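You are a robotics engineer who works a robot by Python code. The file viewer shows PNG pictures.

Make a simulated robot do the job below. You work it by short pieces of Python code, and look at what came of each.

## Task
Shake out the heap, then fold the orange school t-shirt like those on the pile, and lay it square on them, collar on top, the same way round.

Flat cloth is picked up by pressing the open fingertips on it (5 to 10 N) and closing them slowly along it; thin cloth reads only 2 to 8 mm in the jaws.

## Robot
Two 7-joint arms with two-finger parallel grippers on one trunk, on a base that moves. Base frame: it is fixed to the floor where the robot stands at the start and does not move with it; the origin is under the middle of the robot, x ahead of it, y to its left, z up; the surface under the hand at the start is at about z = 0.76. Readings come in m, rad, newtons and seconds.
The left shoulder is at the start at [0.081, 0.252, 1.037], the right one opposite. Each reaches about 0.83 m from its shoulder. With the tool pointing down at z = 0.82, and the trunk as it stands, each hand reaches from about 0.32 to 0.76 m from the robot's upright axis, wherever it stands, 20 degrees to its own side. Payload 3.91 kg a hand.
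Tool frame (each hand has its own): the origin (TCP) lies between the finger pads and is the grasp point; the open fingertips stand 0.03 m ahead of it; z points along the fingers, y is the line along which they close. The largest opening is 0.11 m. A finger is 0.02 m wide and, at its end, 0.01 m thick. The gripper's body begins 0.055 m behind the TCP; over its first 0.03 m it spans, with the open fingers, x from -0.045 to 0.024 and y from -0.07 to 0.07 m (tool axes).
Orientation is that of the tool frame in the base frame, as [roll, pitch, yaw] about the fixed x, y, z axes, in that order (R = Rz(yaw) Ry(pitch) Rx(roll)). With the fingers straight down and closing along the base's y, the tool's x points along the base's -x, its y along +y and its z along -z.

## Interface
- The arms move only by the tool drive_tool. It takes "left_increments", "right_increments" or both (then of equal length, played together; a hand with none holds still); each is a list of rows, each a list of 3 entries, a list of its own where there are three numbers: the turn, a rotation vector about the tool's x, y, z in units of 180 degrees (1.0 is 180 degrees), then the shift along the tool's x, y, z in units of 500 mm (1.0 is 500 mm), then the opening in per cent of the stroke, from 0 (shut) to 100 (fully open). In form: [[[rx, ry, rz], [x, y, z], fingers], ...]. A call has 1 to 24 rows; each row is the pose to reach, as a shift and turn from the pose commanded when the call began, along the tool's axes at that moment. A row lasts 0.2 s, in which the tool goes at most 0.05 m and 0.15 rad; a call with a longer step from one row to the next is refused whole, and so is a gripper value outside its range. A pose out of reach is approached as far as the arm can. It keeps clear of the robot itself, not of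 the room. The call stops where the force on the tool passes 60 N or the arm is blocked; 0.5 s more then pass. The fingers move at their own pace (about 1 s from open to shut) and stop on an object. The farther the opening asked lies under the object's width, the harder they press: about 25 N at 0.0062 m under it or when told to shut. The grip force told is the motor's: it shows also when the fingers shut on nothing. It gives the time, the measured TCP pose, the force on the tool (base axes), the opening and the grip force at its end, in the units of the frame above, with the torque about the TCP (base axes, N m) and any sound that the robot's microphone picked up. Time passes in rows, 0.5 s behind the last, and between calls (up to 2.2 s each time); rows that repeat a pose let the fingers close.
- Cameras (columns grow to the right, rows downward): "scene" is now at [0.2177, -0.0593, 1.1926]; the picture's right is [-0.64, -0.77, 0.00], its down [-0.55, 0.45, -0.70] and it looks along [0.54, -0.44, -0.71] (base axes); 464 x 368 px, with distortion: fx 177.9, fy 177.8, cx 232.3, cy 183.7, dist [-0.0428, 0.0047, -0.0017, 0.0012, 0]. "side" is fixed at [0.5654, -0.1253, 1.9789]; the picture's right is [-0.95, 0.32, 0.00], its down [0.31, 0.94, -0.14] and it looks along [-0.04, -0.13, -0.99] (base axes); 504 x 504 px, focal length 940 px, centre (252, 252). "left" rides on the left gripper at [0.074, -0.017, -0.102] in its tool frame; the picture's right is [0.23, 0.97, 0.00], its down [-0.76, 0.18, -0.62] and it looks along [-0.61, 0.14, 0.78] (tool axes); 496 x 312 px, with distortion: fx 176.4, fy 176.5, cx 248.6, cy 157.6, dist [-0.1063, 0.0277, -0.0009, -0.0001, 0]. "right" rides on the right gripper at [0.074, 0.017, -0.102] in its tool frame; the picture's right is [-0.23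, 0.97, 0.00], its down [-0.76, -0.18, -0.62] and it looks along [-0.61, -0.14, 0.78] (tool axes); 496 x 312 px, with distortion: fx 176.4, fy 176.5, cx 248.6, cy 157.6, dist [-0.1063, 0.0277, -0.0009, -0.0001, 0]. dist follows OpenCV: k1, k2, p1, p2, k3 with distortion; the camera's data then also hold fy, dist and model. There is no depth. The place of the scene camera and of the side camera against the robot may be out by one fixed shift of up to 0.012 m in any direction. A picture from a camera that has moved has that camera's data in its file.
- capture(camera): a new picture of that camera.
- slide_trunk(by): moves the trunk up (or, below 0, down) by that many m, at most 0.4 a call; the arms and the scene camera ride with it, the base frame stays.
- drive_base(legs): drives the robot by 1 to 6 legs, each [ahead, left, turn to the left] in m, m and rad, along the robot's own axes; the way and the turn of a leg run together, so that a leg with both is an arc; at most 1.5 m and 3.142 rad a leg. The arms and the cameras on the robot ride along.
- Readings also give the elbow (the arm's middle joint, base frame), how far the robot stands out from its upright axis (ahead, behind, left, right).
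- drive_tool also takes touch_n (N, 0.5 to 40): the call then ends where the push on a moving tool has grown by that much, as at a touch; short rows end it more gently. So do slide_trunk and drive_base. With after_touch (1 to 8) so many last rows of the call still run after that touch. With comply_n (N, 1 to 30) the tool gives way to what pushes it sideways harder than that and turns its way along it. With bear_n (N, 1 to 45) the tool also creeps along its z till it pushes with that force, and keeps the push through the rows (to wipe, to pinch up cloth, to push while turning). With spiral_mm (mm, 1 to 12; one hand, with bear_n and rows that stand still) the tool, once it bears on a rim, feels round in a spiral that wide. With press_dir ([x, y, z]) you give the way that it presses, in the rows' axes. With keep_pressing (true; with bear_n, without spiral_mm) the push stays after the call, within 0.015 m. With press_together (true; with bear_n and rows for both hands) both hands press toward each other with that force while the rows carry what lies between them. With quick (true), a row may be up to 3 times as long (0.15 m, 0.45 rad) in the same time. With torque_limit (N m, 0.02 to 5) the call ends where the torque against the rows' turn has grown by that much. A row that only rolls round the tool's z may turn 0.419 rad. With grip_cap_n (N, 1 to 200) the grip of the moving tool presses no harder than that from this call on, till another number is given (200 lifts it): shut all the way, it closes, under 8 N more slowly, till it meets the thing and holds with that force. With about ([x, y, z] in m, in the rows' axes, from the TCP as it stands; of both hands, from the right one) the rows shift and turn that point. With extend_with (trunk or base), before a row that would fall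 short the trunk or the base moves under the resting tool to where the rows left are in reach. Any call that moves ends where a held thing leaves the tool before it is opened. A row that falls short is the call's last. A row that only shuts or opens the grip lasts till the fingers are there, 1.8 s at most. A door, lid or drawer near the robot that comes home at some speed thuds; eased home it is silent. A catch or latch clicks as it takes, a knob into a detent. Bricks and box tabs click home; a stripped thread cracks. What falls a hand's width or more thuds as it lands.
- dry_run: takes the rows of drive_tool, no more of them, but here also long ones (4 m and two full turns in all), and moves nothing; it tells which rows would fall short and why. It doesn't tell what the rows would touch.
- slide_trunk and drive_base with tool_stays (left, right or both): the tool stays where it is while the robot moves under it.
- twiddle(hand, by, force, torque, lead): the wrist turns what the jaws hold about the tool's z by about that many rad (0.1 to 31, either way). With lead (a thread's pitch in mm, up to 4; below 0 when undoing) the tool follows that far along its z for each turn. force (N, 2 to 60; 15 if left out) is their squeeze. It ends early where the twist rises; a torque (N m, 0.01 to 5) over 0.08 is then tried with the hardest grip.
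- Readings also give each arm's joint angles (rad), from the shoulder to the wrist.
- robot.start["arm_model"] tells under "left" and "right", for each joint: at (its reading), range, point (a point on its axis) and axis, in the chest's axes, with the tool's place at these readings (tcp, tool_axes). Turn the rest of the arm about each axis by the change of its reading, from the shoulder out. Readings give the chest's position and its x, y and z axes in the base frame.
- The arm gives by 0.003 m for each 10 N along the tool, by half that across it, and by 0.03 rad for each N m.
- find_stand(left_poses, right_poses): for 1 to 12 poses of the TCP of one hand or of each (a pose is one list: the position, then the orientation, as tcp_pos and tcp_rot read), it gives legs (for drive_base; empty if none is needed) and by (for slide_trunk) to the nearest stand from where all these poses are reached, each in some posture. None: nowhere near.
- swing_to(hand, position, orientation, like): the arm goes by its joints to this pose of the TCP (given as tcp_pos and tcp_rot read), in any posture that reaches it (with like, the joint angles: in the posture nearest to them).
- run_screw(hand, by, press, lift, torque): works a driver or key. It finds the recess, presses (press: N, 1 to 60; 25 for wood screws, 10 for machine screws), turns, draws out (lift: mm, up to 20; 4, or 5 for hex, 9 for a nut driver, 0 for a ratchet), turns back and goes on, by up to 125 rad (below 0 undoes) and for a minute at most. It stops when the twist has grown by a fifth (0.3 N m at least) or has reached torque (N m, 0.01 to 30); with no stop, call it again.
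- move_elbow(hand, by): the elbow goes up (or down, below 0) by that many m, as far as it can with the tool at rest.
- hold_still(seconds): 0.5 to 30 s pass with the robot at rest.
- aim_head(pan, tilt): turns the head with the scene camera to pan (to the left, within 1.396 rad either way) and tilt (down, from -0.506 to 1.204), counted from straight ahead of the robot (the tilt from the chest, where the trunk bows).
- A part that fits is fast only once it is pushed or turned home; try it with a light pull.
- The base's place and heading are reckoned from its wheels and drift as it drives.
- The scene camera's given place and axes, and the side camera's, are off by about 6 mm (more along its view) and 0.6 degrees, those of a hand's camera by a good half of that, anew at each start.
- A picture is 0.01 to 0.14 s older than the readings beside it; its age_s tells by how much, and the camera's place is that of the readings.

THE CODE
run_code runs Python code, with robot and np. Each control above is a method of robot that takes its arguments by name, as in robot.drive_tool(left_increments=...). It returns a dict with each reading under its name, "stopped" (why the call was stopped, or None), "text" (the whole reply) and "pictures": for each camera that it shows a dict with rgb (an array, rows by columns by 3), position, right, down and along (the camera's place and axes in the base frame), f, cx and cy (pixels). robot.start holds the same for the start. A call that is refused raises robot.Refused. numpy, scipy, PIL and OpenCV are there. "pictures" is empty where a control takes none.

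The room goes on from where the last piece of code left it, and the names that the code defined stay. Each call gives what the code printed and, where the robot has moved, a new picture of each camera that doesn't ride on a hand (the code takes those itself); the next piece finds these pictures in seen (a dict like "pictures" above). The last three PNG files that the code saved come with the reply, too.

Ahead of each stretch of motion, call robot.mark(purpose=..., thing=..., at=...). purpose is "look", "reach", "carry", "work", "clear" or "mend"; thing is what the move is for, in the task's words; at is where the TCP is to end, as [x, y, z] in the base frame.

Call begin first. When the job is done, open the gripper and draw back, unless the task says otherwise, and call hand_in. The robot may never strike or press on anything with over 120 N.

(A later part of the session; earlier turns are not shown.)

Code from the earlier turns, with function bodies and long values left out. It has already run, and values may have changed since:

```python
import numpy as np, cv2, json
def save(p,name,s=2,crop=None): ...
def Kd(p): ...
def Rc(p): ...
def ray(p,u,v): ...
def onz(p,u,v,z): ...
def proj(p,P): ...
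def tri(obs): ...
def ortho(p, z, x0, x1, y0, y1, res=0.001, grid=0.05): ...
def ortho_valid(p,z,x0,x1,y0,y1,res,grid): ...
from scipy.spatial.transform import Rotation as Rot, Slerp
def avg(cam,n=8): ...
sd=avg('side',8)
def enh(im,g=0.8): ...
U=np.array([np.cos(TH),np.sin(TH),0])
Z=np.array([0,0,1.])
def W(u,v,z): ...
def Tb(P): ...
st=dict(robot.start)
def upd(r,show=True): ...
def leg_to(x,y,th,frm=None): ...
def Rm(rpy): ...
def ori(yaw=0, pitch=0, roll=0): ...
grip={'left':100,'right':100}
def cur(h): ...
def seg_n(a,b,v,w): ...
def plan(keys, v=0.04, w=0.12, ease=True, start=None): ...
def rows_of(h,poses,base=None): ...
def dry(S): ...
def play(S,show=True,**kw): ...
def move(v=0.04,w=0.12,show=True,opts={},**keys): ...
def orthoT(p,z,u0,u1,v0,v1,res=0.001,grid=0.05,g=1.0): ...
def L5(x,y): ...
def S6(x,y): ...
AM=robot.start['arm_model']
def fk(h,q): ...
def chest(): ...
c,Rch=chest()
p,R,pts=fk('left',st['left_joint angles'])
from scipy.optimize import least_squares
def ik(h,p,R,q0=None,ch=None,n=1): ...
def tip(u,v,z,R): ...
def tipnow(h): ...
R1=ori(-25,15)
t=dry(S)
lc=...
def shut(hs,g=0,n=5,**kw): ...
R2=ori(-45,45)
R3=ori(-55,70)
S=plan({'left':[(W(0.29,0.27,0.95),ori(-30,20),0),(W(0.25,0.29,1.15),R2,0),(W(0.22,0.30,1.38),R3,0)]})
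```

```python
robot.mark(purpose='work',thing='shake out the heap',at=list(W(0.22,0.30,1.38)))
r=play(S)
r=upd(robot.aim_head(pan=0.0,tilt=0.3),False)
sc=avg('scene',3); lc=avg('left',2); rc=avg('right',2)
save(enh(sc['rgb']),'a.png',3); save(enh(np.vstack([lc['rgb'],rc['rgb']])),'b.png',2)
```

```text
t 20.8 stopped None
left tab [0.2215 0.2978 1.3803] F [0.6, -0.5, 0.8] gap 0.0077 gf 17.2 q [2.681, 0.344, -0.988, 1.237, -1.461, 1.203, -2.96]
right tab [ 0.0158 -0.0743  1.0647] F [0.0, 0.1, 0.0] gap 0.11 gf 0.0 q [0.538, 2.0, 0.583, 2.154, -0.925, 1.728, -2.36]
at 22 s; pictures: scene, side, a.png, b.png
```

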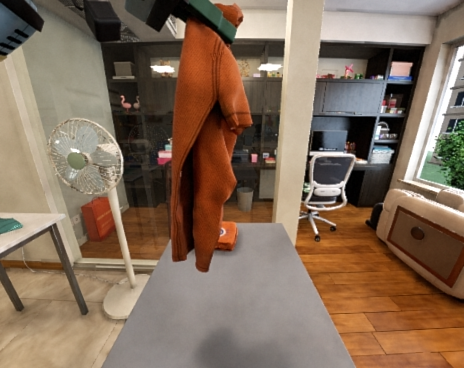

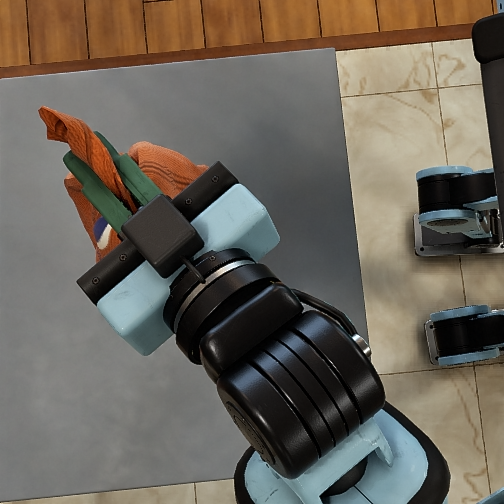

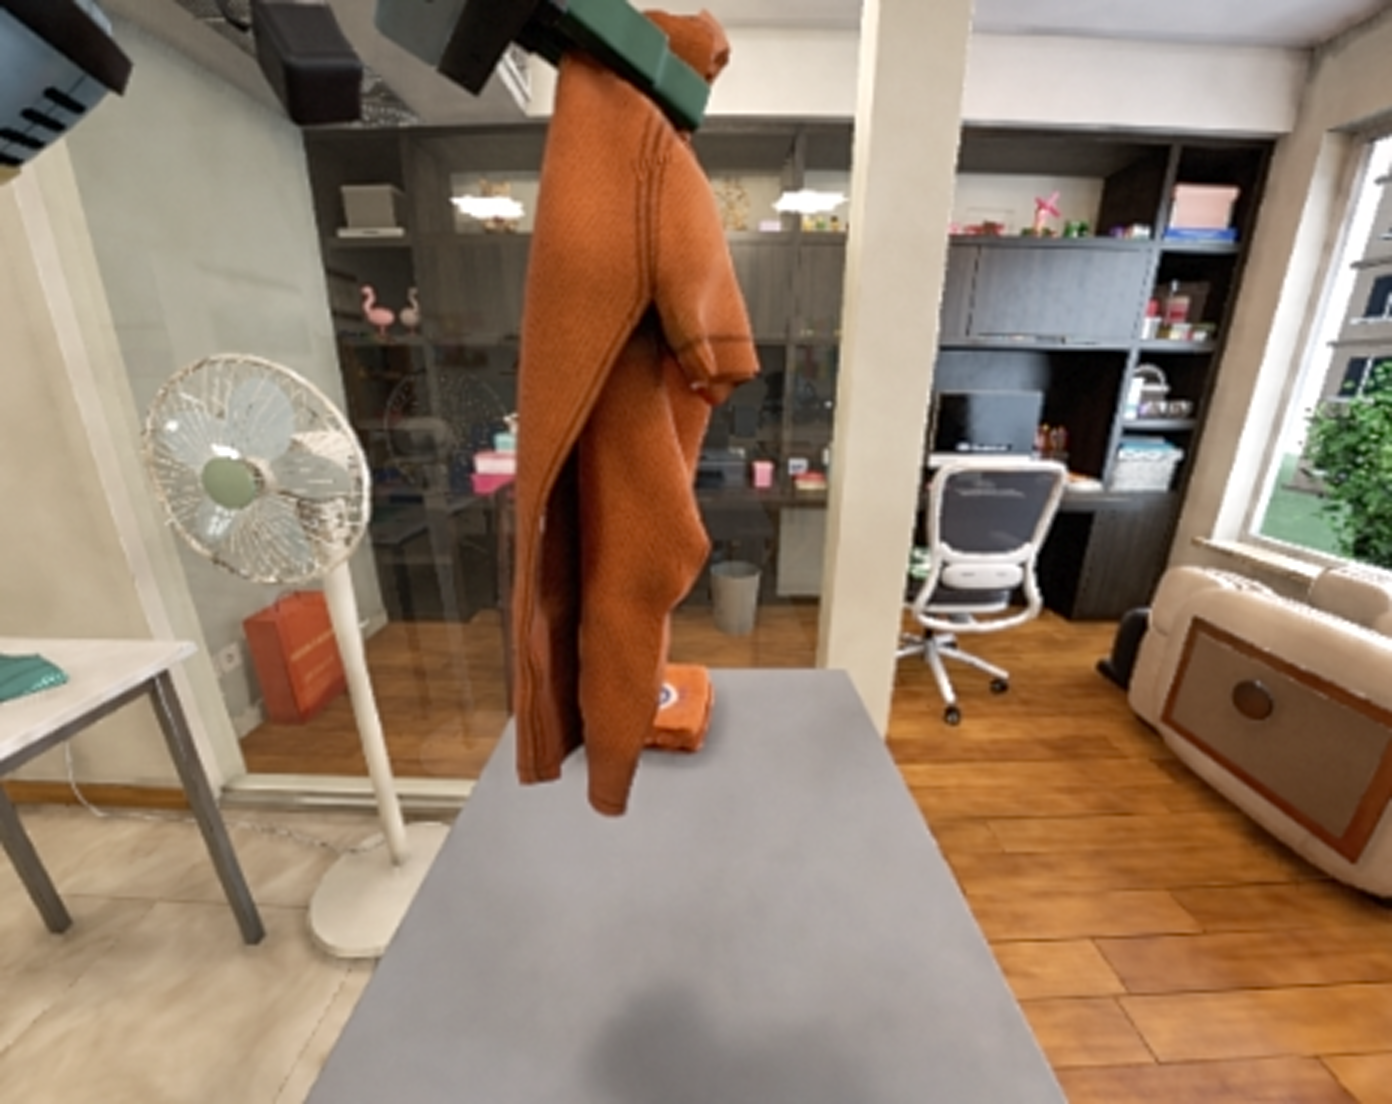

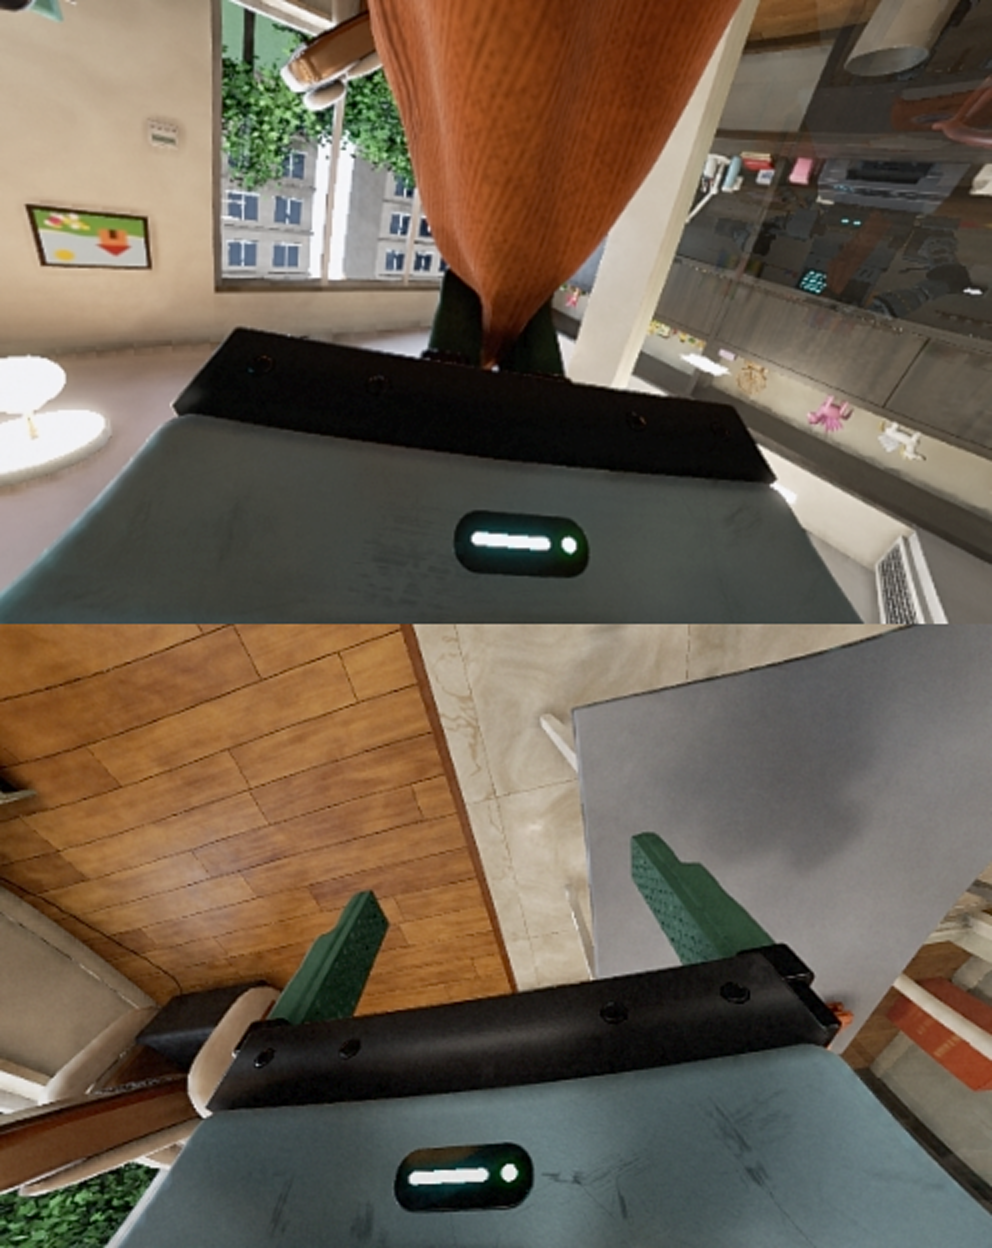

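```python
sc=avg('scene',8); sd=avg('side',6)
save(enh(sc['rgb'],0.65),'a.png',8,(150,0,275,145)); save(enh(sc['rgb'],0.65),'b.png',8,(150,135,275,280))
save(enh(sd['rgb'],0.7),'c.png',6,(25,95,225,275))
```

```text
at 23 s; pictures: a.png, b.png, c.png
```

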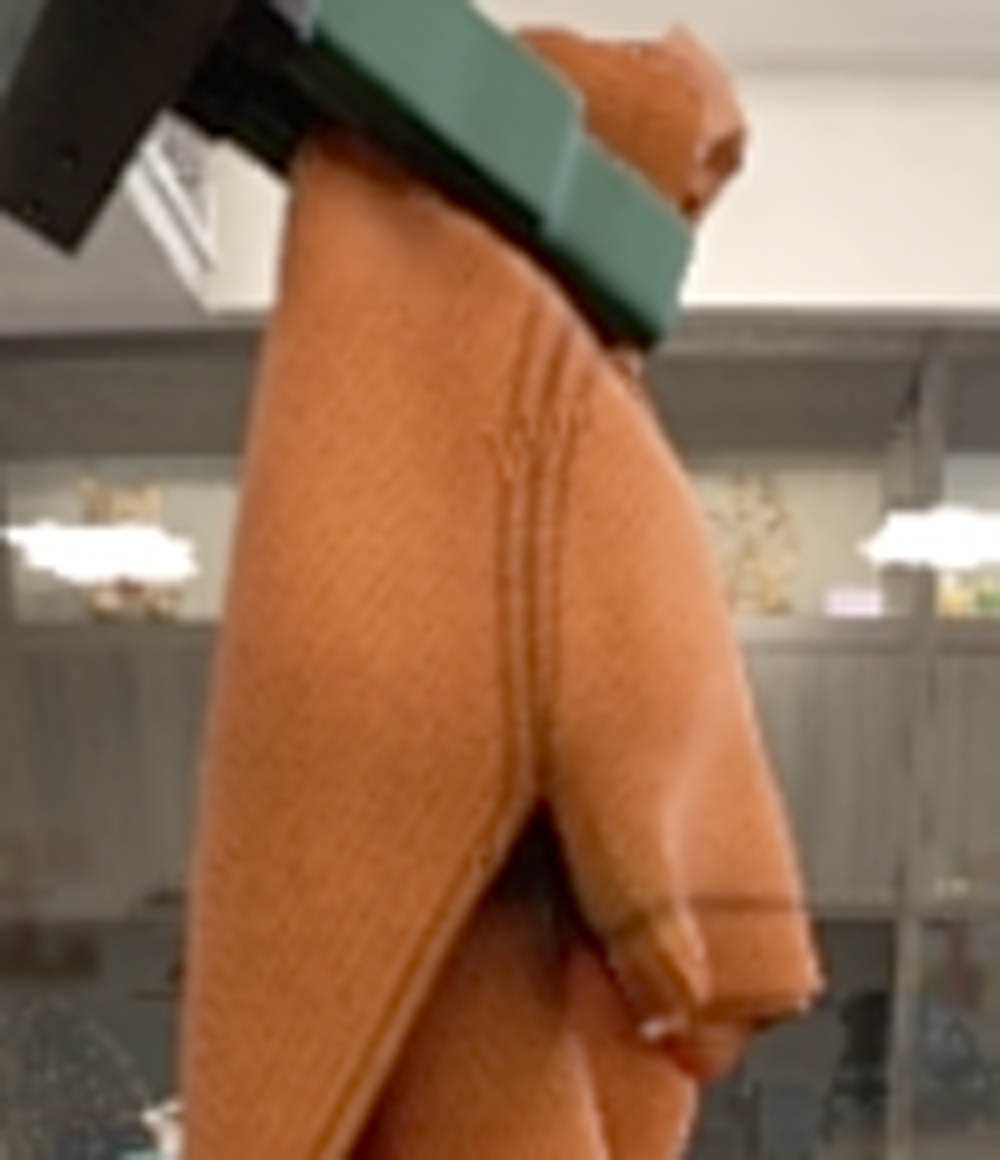

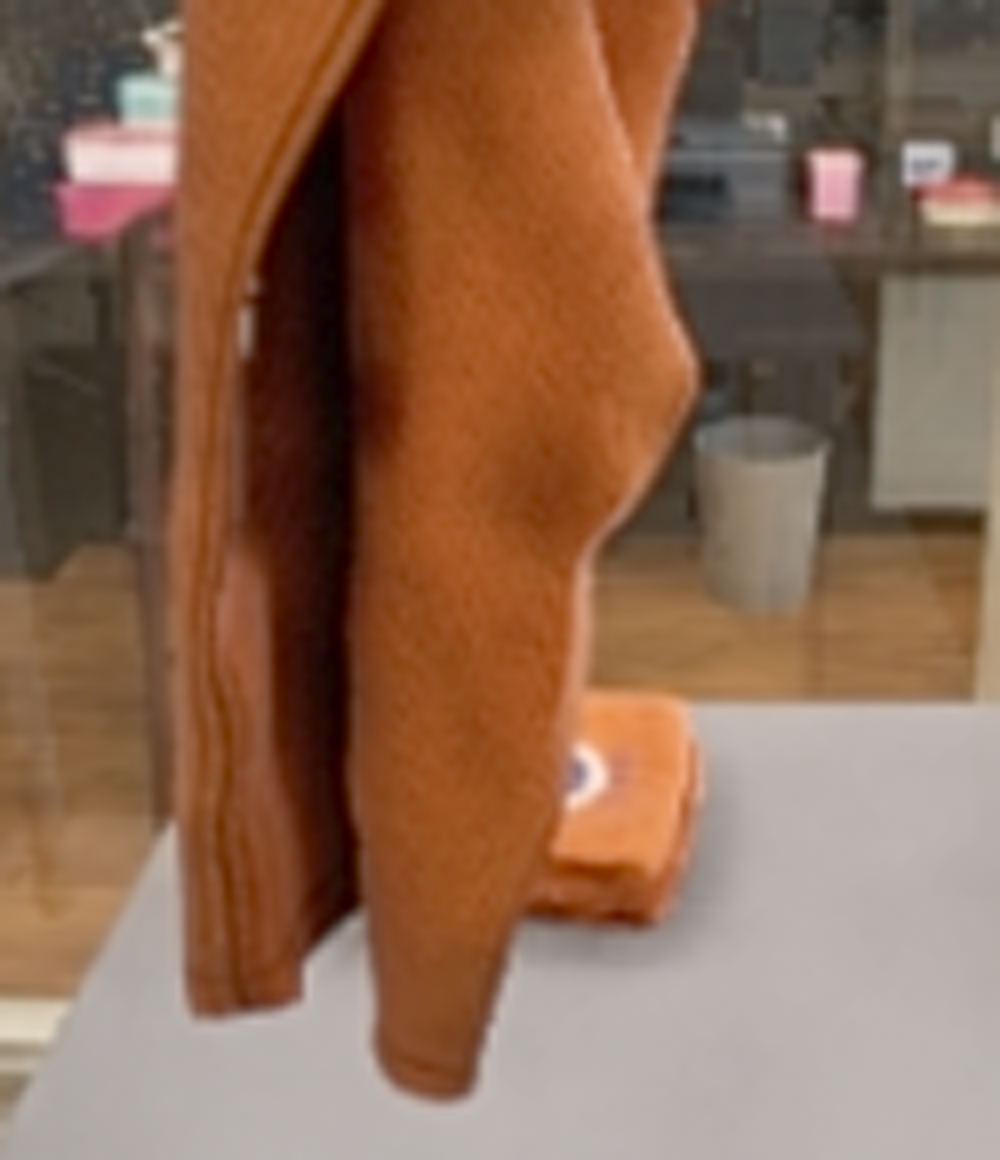

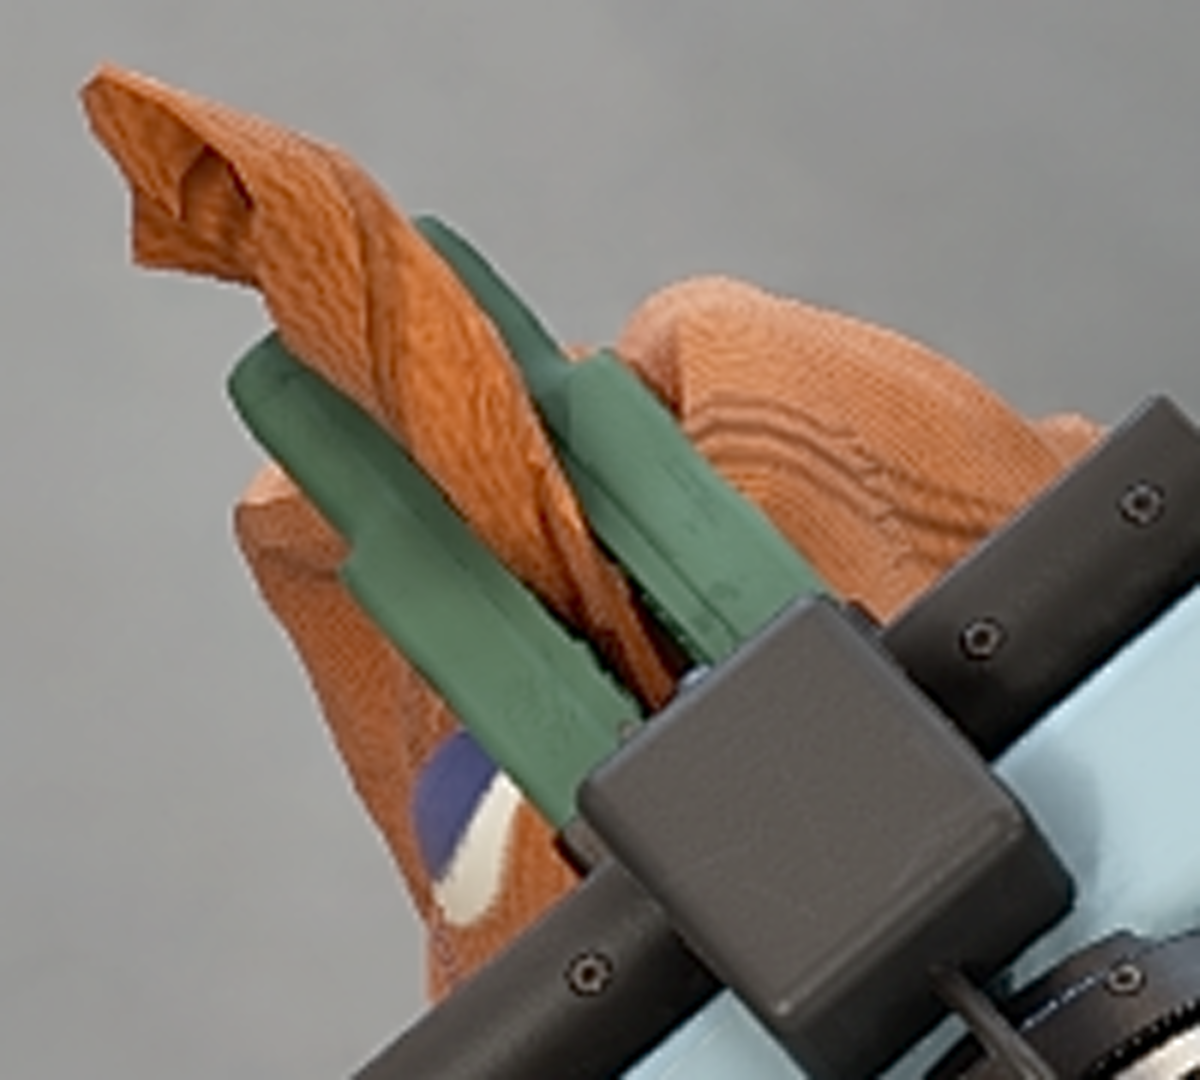

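```python
def finger_pts(h):
    p,R=cur(h); g=st[h+'_finger_gap']/2; out=[]
    for s in(-1,1):
        for z in (0.03,0.0):
            out.append([p+R@np.array([x,s*y,z]) for x,y in((-.01,g),(.01,g),(.01,g+.01),(-.01,g+.01))])
    return out
def overlay(p,s,crop,polys=(),pts=(),g=0.7):
    im=cv2.resize(np.ascontiguousarray(enh(p['rgb'],g)[crop[1]:crop[3],crop[0]:crop[2]]),None,fx=s,fy=s,interpolation=cv2.INTER_CUBIC)
    f=lambda P:((proj(p,np.array(P))-crop[:2]+.5)*s-.5).round().astype(np.int32)
    for q in polys: cv2.polylines(im,[f(q)],True,(0,255,255),1)
    for i,q in enumerate(pts):
        c=tuple(int(x) for x in f(q)[0]); cv2.circle(im,c,4,(0,0,255),1); cv2.putText(im,str(i),(c[0]+5,c[1]-5),0,0.5,(255,255,255),1)
    return im
def px(p,s,crop,x,y): return (p,crop[0]+(x+.5)/s-.5,crop[1]+(y+.5)/s-.5)
save(overlay(sc,8,(150,0,275,145),finger_pts('left')),'a.png',1)
save(overlay(sd,6,(25,95,225,275),finger_pts('left')),'b.png',1)
P,e=tri([px(sc,8,(150,0),540,425),px(sd,6,(25,95),868,485)]); print('zigzag',Tb(P),e)
P,e=tri([px(sc,8,(150,0),680,25),px(sd,6,(25,95),100,70)]); print('tuft',Tb(P),e)
print(Tb(sc['position']),tipnow('left'))
```

```text
zigzag [0.1974 0.2957 1.3424] [array([ 3.9, -1. ]), array([0.7, 7.7])]
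tuft [0.2642 0.2706 1.4367] [array([ 4.4, -2. ]), array([-0.5, 12.1])]
[-0.0732  0.281   1.2443] [0.2378 0.275  1.3695]
at 23 s; pictures: a.png, b.png
```

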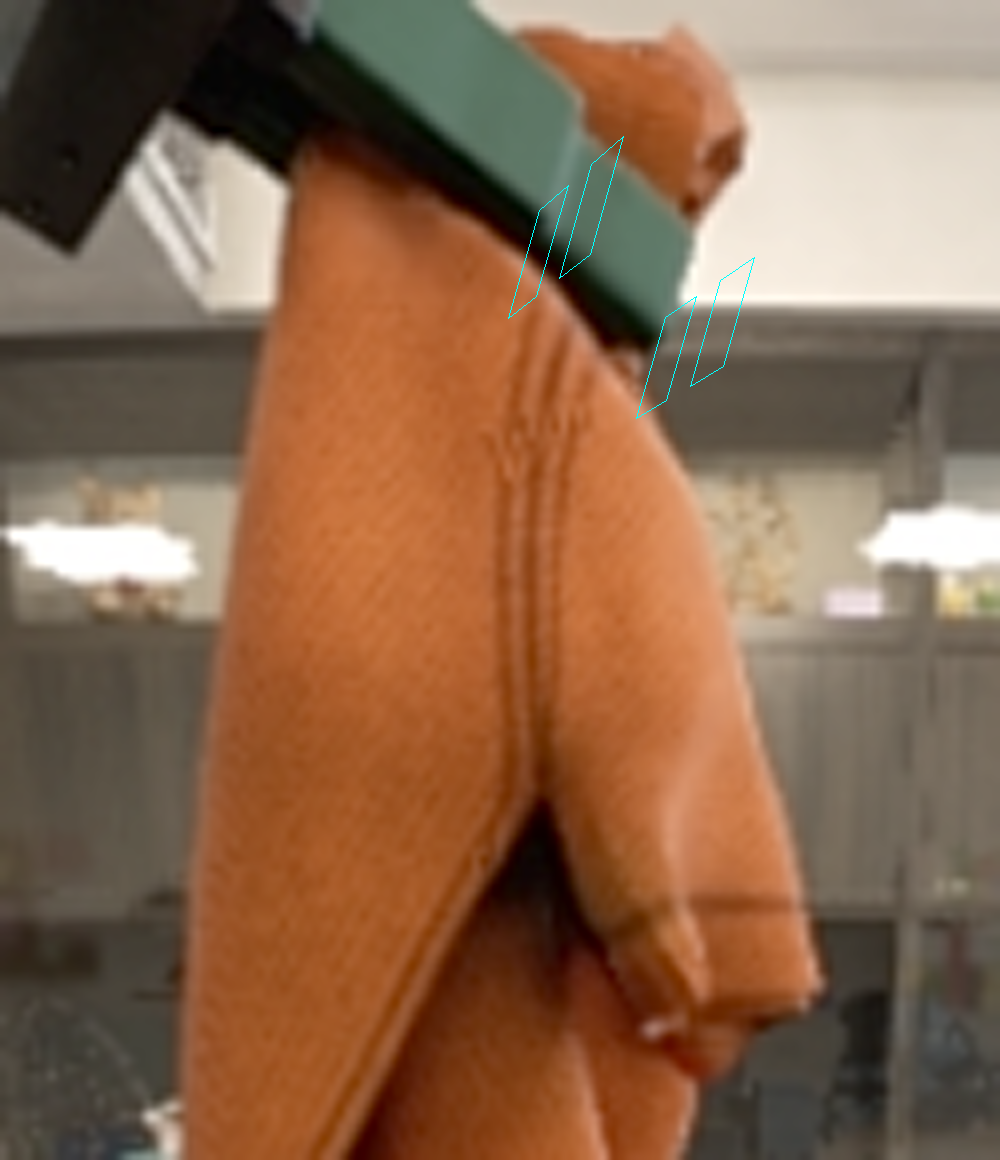

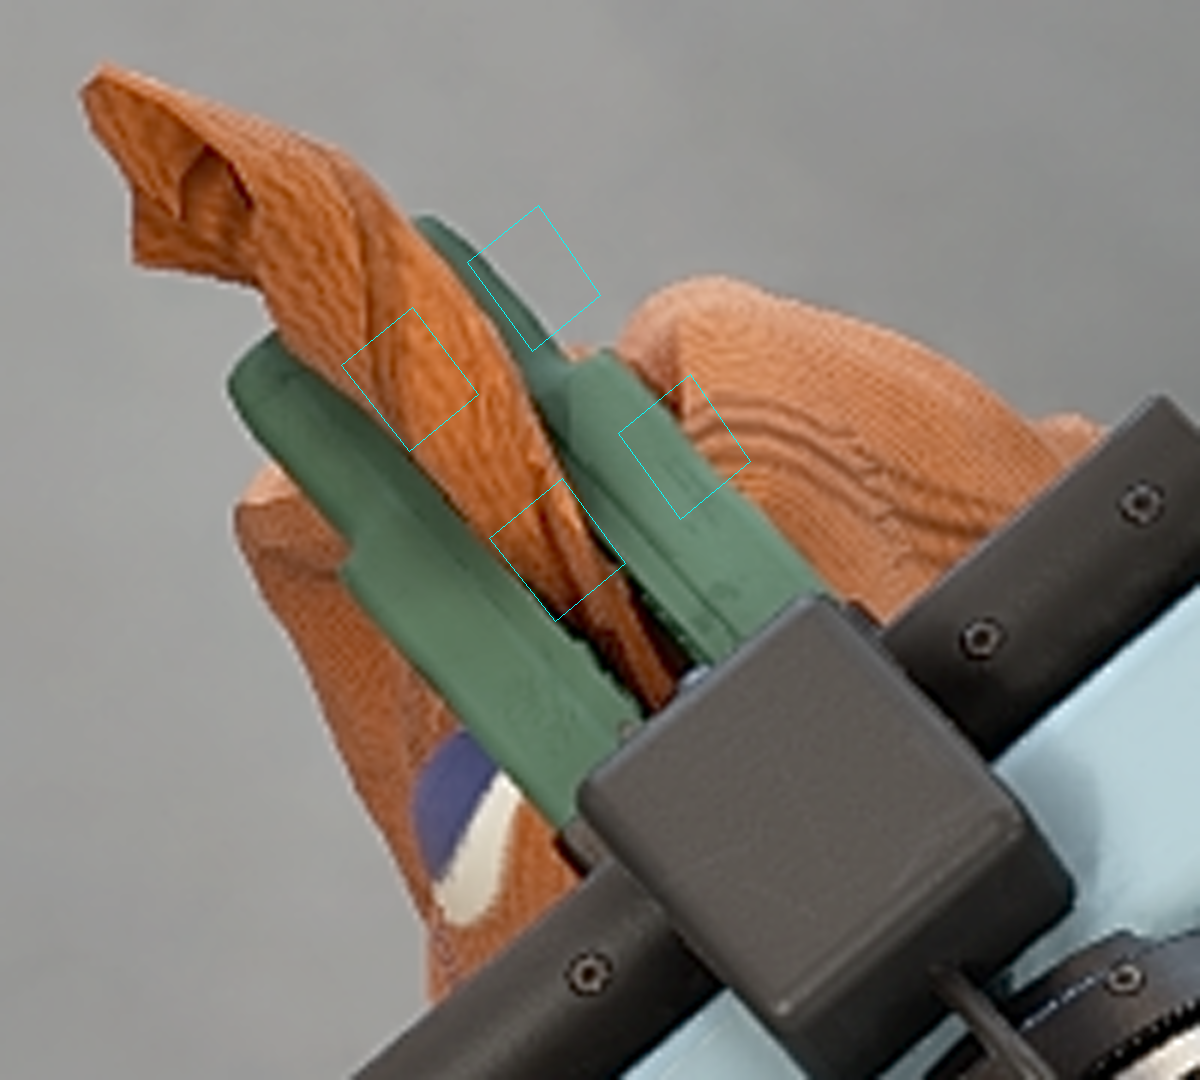

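```python
def shifted(p,d):
    q=dict(p); q['position']=np.array(p['position'])+d; return q
sdc=shifted(sd,-0.012*U); scc=shifted(sc,0.008*U-0.009*Z)
P,e=tri([px(scc,8,(150,0),540,425),px(sdc,6,(25,95),868,485)]); print('zigzag',Tb(P),e)
def onu(p,a,b,u):
    r=ray(p,a,b); o=np.array(p['position']); return Tb(o+r*(u-Tb(o)[0])/(r@U))
for xy in [(700,520),(750,700),(820,980),(620,940),(545,800)]:
    print(xy,onu(*px(scc,8,(150,0),*xy),0.185))
for xy in [(630,330),(720,280),(930,350),(1070,415)]:
    print(xy,Tb(onz(*px(sdc,6,(25,95),*xy),1.30)))
R4=ori(60,80)
G=np.array([0.185,0.27,1.295])
pre=W(*G)-0.11*R4[:,2]
S=plan({'right':[(W(0.06,0.05,1.2),ori(30,45),80),(pre,R4,70)]})
print(Tb(pre),dry(S))
```

```text
zigzag [0.1865 0.2932 1.3268] [array([ 5.1, -1.4]), array([0.8, 9. ])]
(700, 520) [0.185  0.2749 1.3118]
(750, 700) [0.185  0.2667 1.2863]
(820, 980) [0.185  0.2543 1.2438]
(620, 940) [0.185  0.2876 1.2501]
(545, 800) [0.185  0.2996 1.2716]
(630, 330) [0.216  0.2582 1.3   ]
(720, 280) [0.2045 0.2529 1.3   ]
(930, 350) [0.1794 0.2642 1.3   ]
(1070, 415) [0.1629 0.274  1.3   ]
[0.1308 0.1762 1.3141] every row is in reach
at 23 s; pictures: scene, side
```

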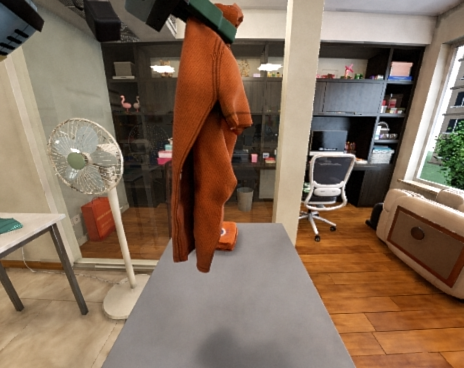

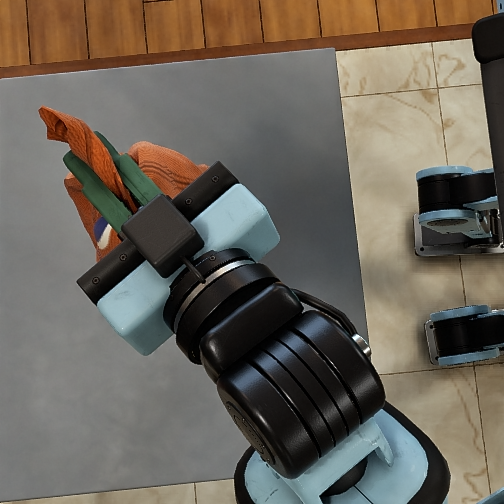

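```python
robot.mark(purpose='reach',thing='free sleeve of the t-shirt',at=list(W(*G)))
r=play(S)
rc=avg('right',3); sc=avg('scene',3); sd=avg('side',2)
save(enh(rc['rgb'][::-1,::-1],0.7),'a.png',3)
save(enh(sc['rgb'],0.7),'b.png',4,(140,0,400,280))
```

```text
t 26.9 stopped None
left tab [0.221  0.2978 1.3795] F [0.6, -0.4, 1.1] gap 0.0077 gf 17.2 q [2.691, 0.353, -1.011, 1.244, -1.443, 1.187, -2.957]
right tab [0.1307 0.1759 1.314 ] F [-0.4, 0.0, 0.0] gap 0.0763 gf 0.1 q [-0.159, 2.206, 1.574, 1.897, -0.984, 0.618, -3.014]
at 27 s; pictures: scene, side, a.png, b.png
```

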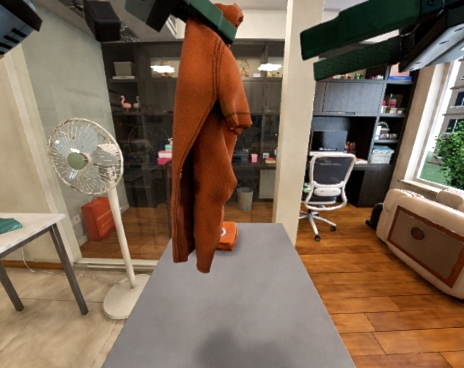

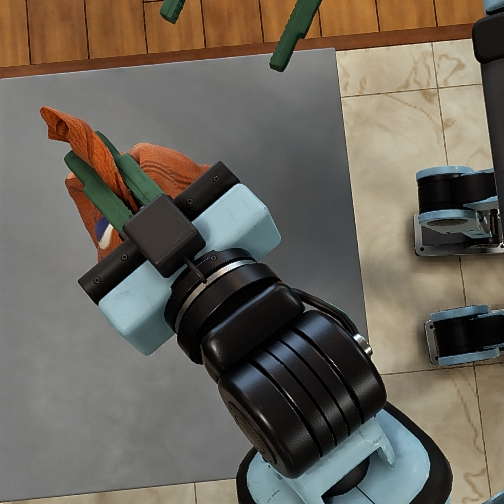

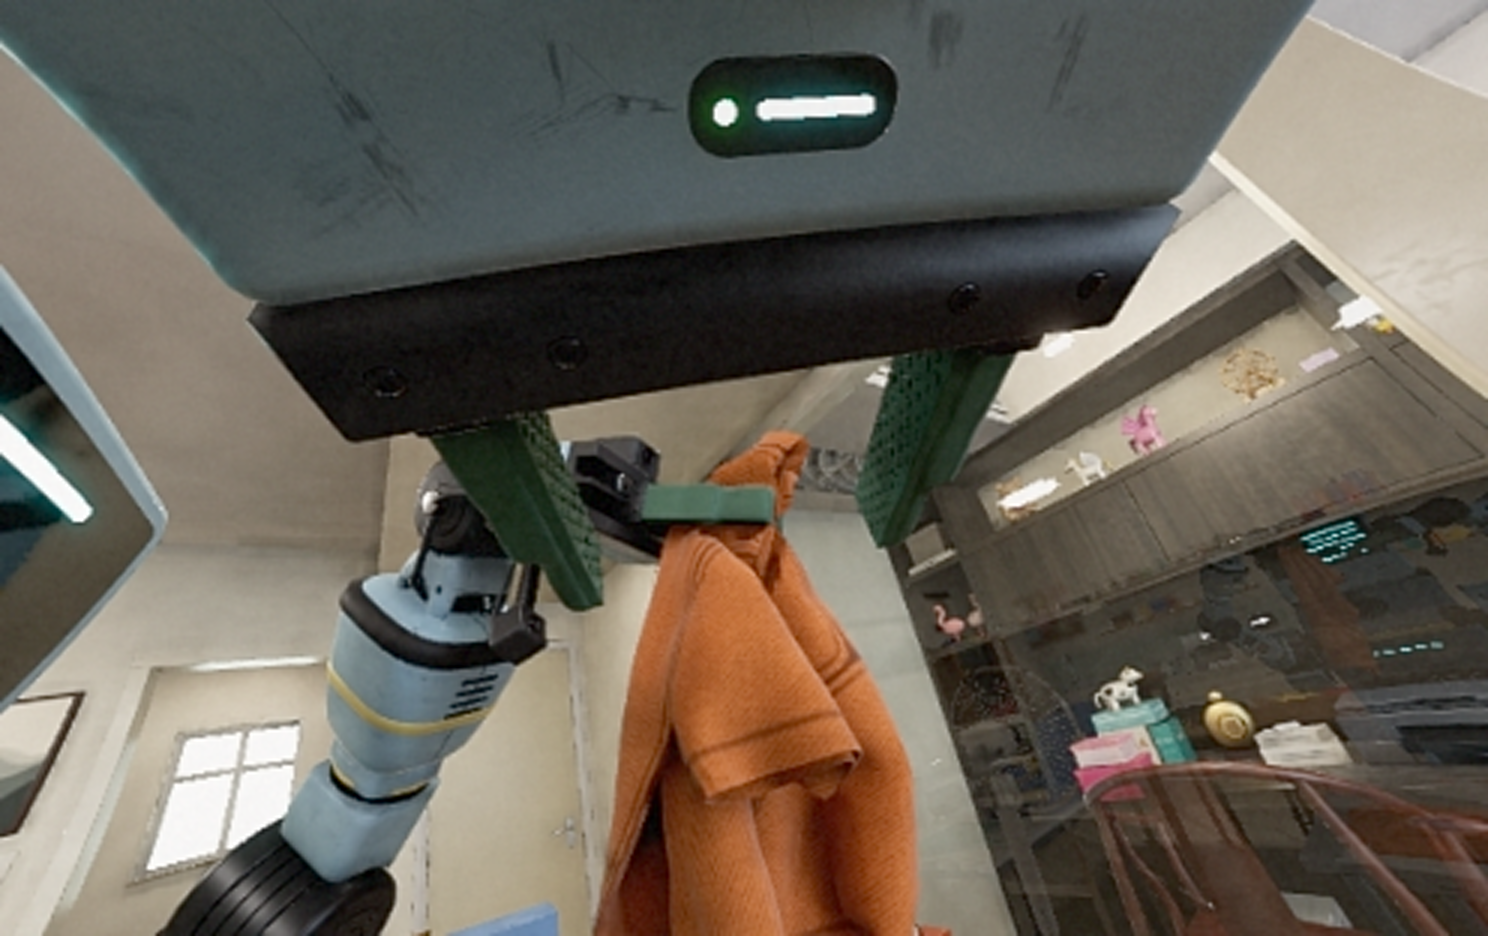

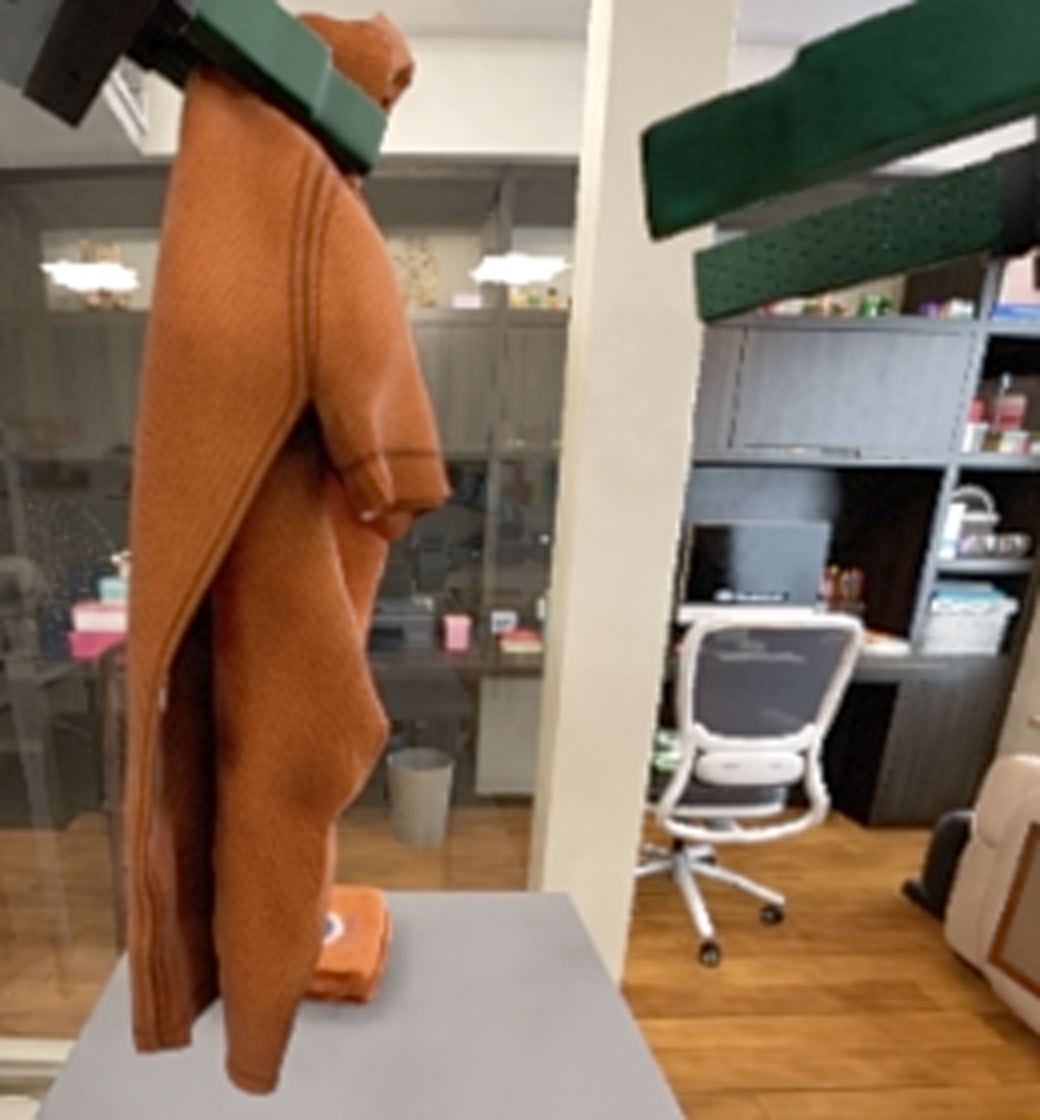

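```python
def rot180(p,s,x,y):
    H,Wd=p['rgb'].shape[:2]; return (p,Wd-1-((x+.5)/s-.5),H-1-((y+.5)/s-.5))
scc=shifted(sc,0.008*U-0.009*Z)
for nm,a,b in [('cuff top',(858,752),(450,492)),('cuff low',(708,795),(372,512)),('armpit',(672,700),(310,400)),('stitch low',(688,755),(340,470)),('ftip',(772,522),(372,170))]:
    P,e=tri([rot180(rc,3,*a),px(scc,4,(140,0),*b)]); print(nm,Tb(P),e)
print(Tb(np.array(finger_pts('left'))[[0,2]].reshape(-1,3)))
save(enh(rc['rgb'][::-1,::-1],0.7),'a.png',7,(185,135,325,312))
save(overlay(sc,4,(140,0,464,200),finger_pts('right')+finger_pts('left')),'b.png',1)
save(overlay(sd,3,(0,0,400,300),finger_pts('right')+finger_pts('left')),'c.png',1)
```

```text
cuff top [0.2131 0.2511 1.2437] [array([0.2, 0.4]), array([0. , 0.3])]
cuff low [0.1635 0.2805 1.2394] [array([-0.6, -2.7]), array([-0.2, -2.3])]
armpit [0.1653 0.2987 1.2738] [array([-1.1, -4. ]), array([-0.1, -4.5])]
stitch low [0.1635 0.2902 1.2529] [array([-0.9, -3.5]), array([-0.2, -3.5])]
ftip [0.2272 0.2803 1.353 ] [array([0.1, 0.1]), array([-0. ,  0.2])]
[[0.236  0.2697 1.3785]
 [0.2321 0.2754 1.3597]
 [0.2239 0.2696 1.3597]
 [0.2278 0.264  1.3785]
 [0.2423 0.2741 1.3785]
 [0.2384 0.2798 1.3598]
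 [0.2466 0.2855 1.3598]
 [0.2505 0.2799 1.3785]]
at 27 s; pictures: a.png, b.png, c.png
```

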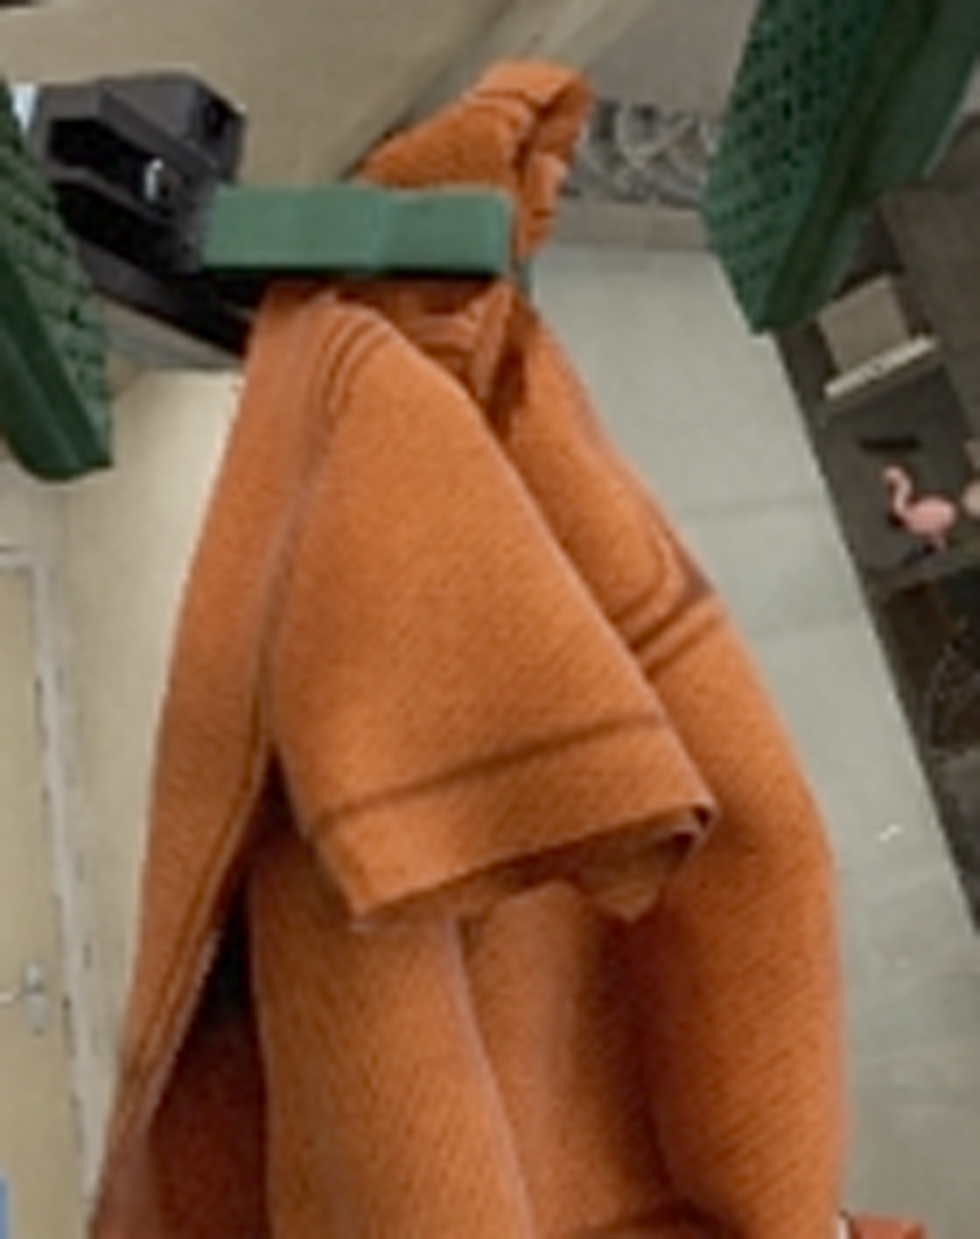

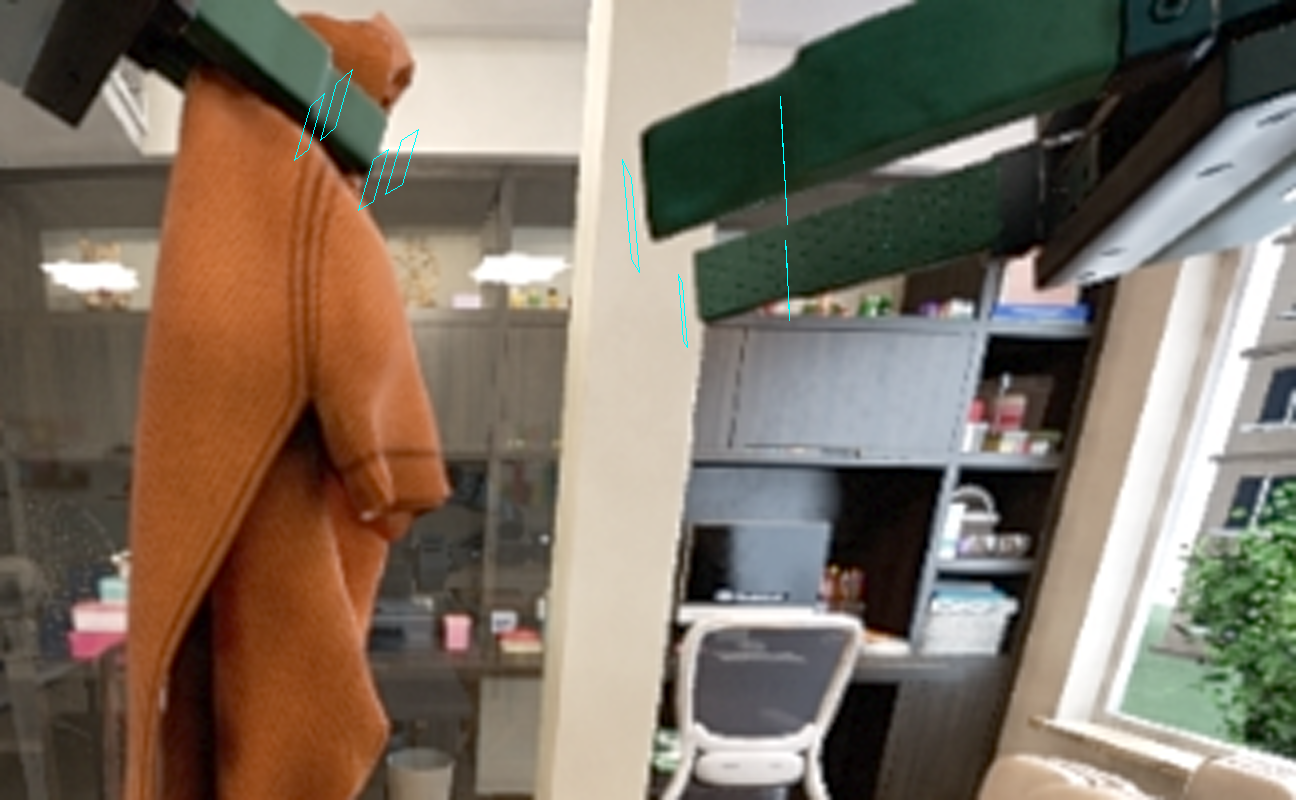

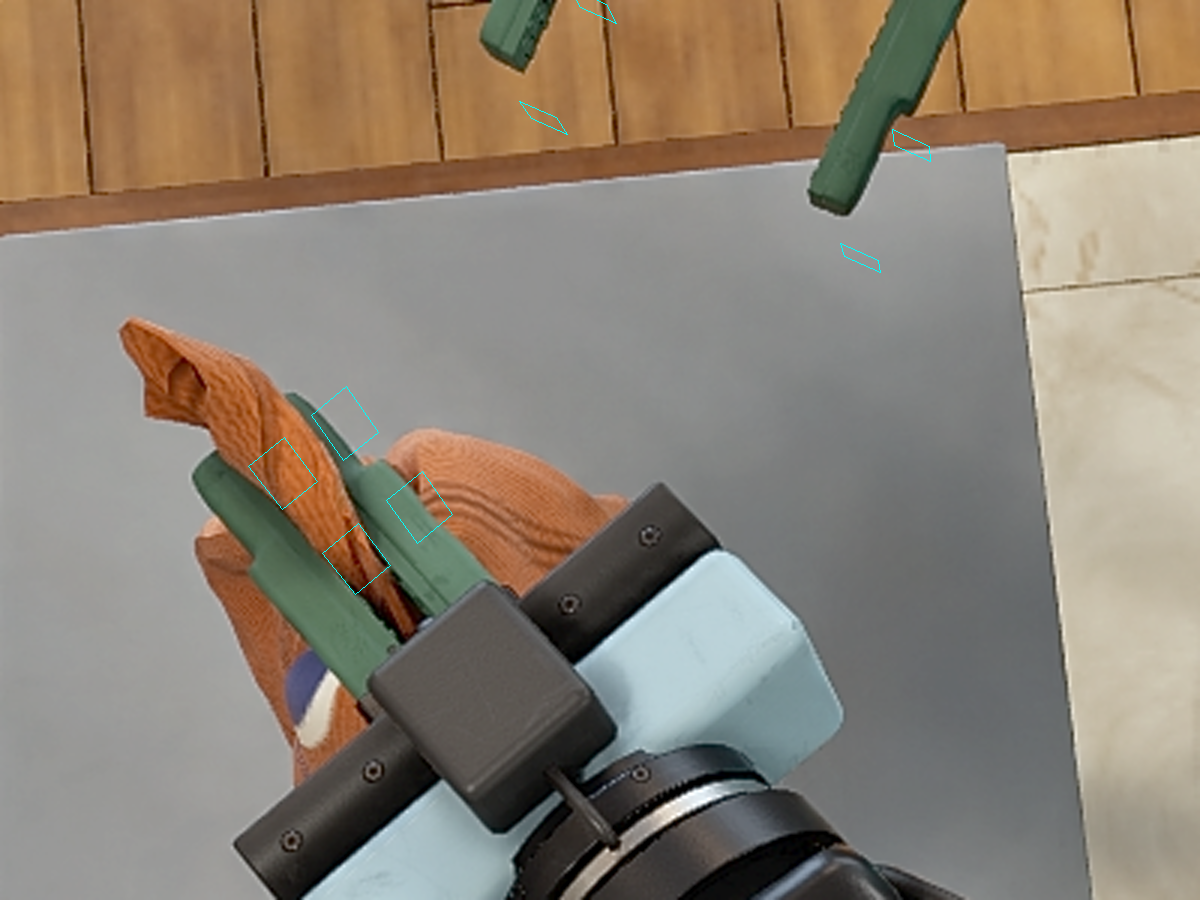

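```python
R4=ori(68,80)
S=plan({'right':[(tip(0.186,0.238,1.277,R4),R4,66),(tip(0.203,0.284,1.268,R4),R4,64)]},v=0.025)
t=dry(S); print(t)
if 'short' not in t:
    r=play(S)
    rc=avg('right',2); sc=avg('scene',2)
    save(enh(rc['rgb'][::-1,::-1],0.7),'a.png',4,(120,90,380,312))
    save(enh(sc['rgb'],0.7),'b.png',4,(140,0,400,200))
```

```text
every row is in reach
t 29.2 stopped None
left tab [0.221  0.298  1.3794] F [0.6, -0.3, 1.3] gap 0.0077 gf 17.6 q [2.69, 0.354, -1.011, 1.246, -1.443, 1.187, -2.955]
right tab [0.1916 0.2568 1.274 ] F [-0.4, 0.1, 0.0] gap 0.0704 gf 0.1 q [-0.813, 2.56, 2.211, 1.735, -1.417, 0.864, -3.007]
at 29 s; pictures: scene, side, a.png, b.png
```

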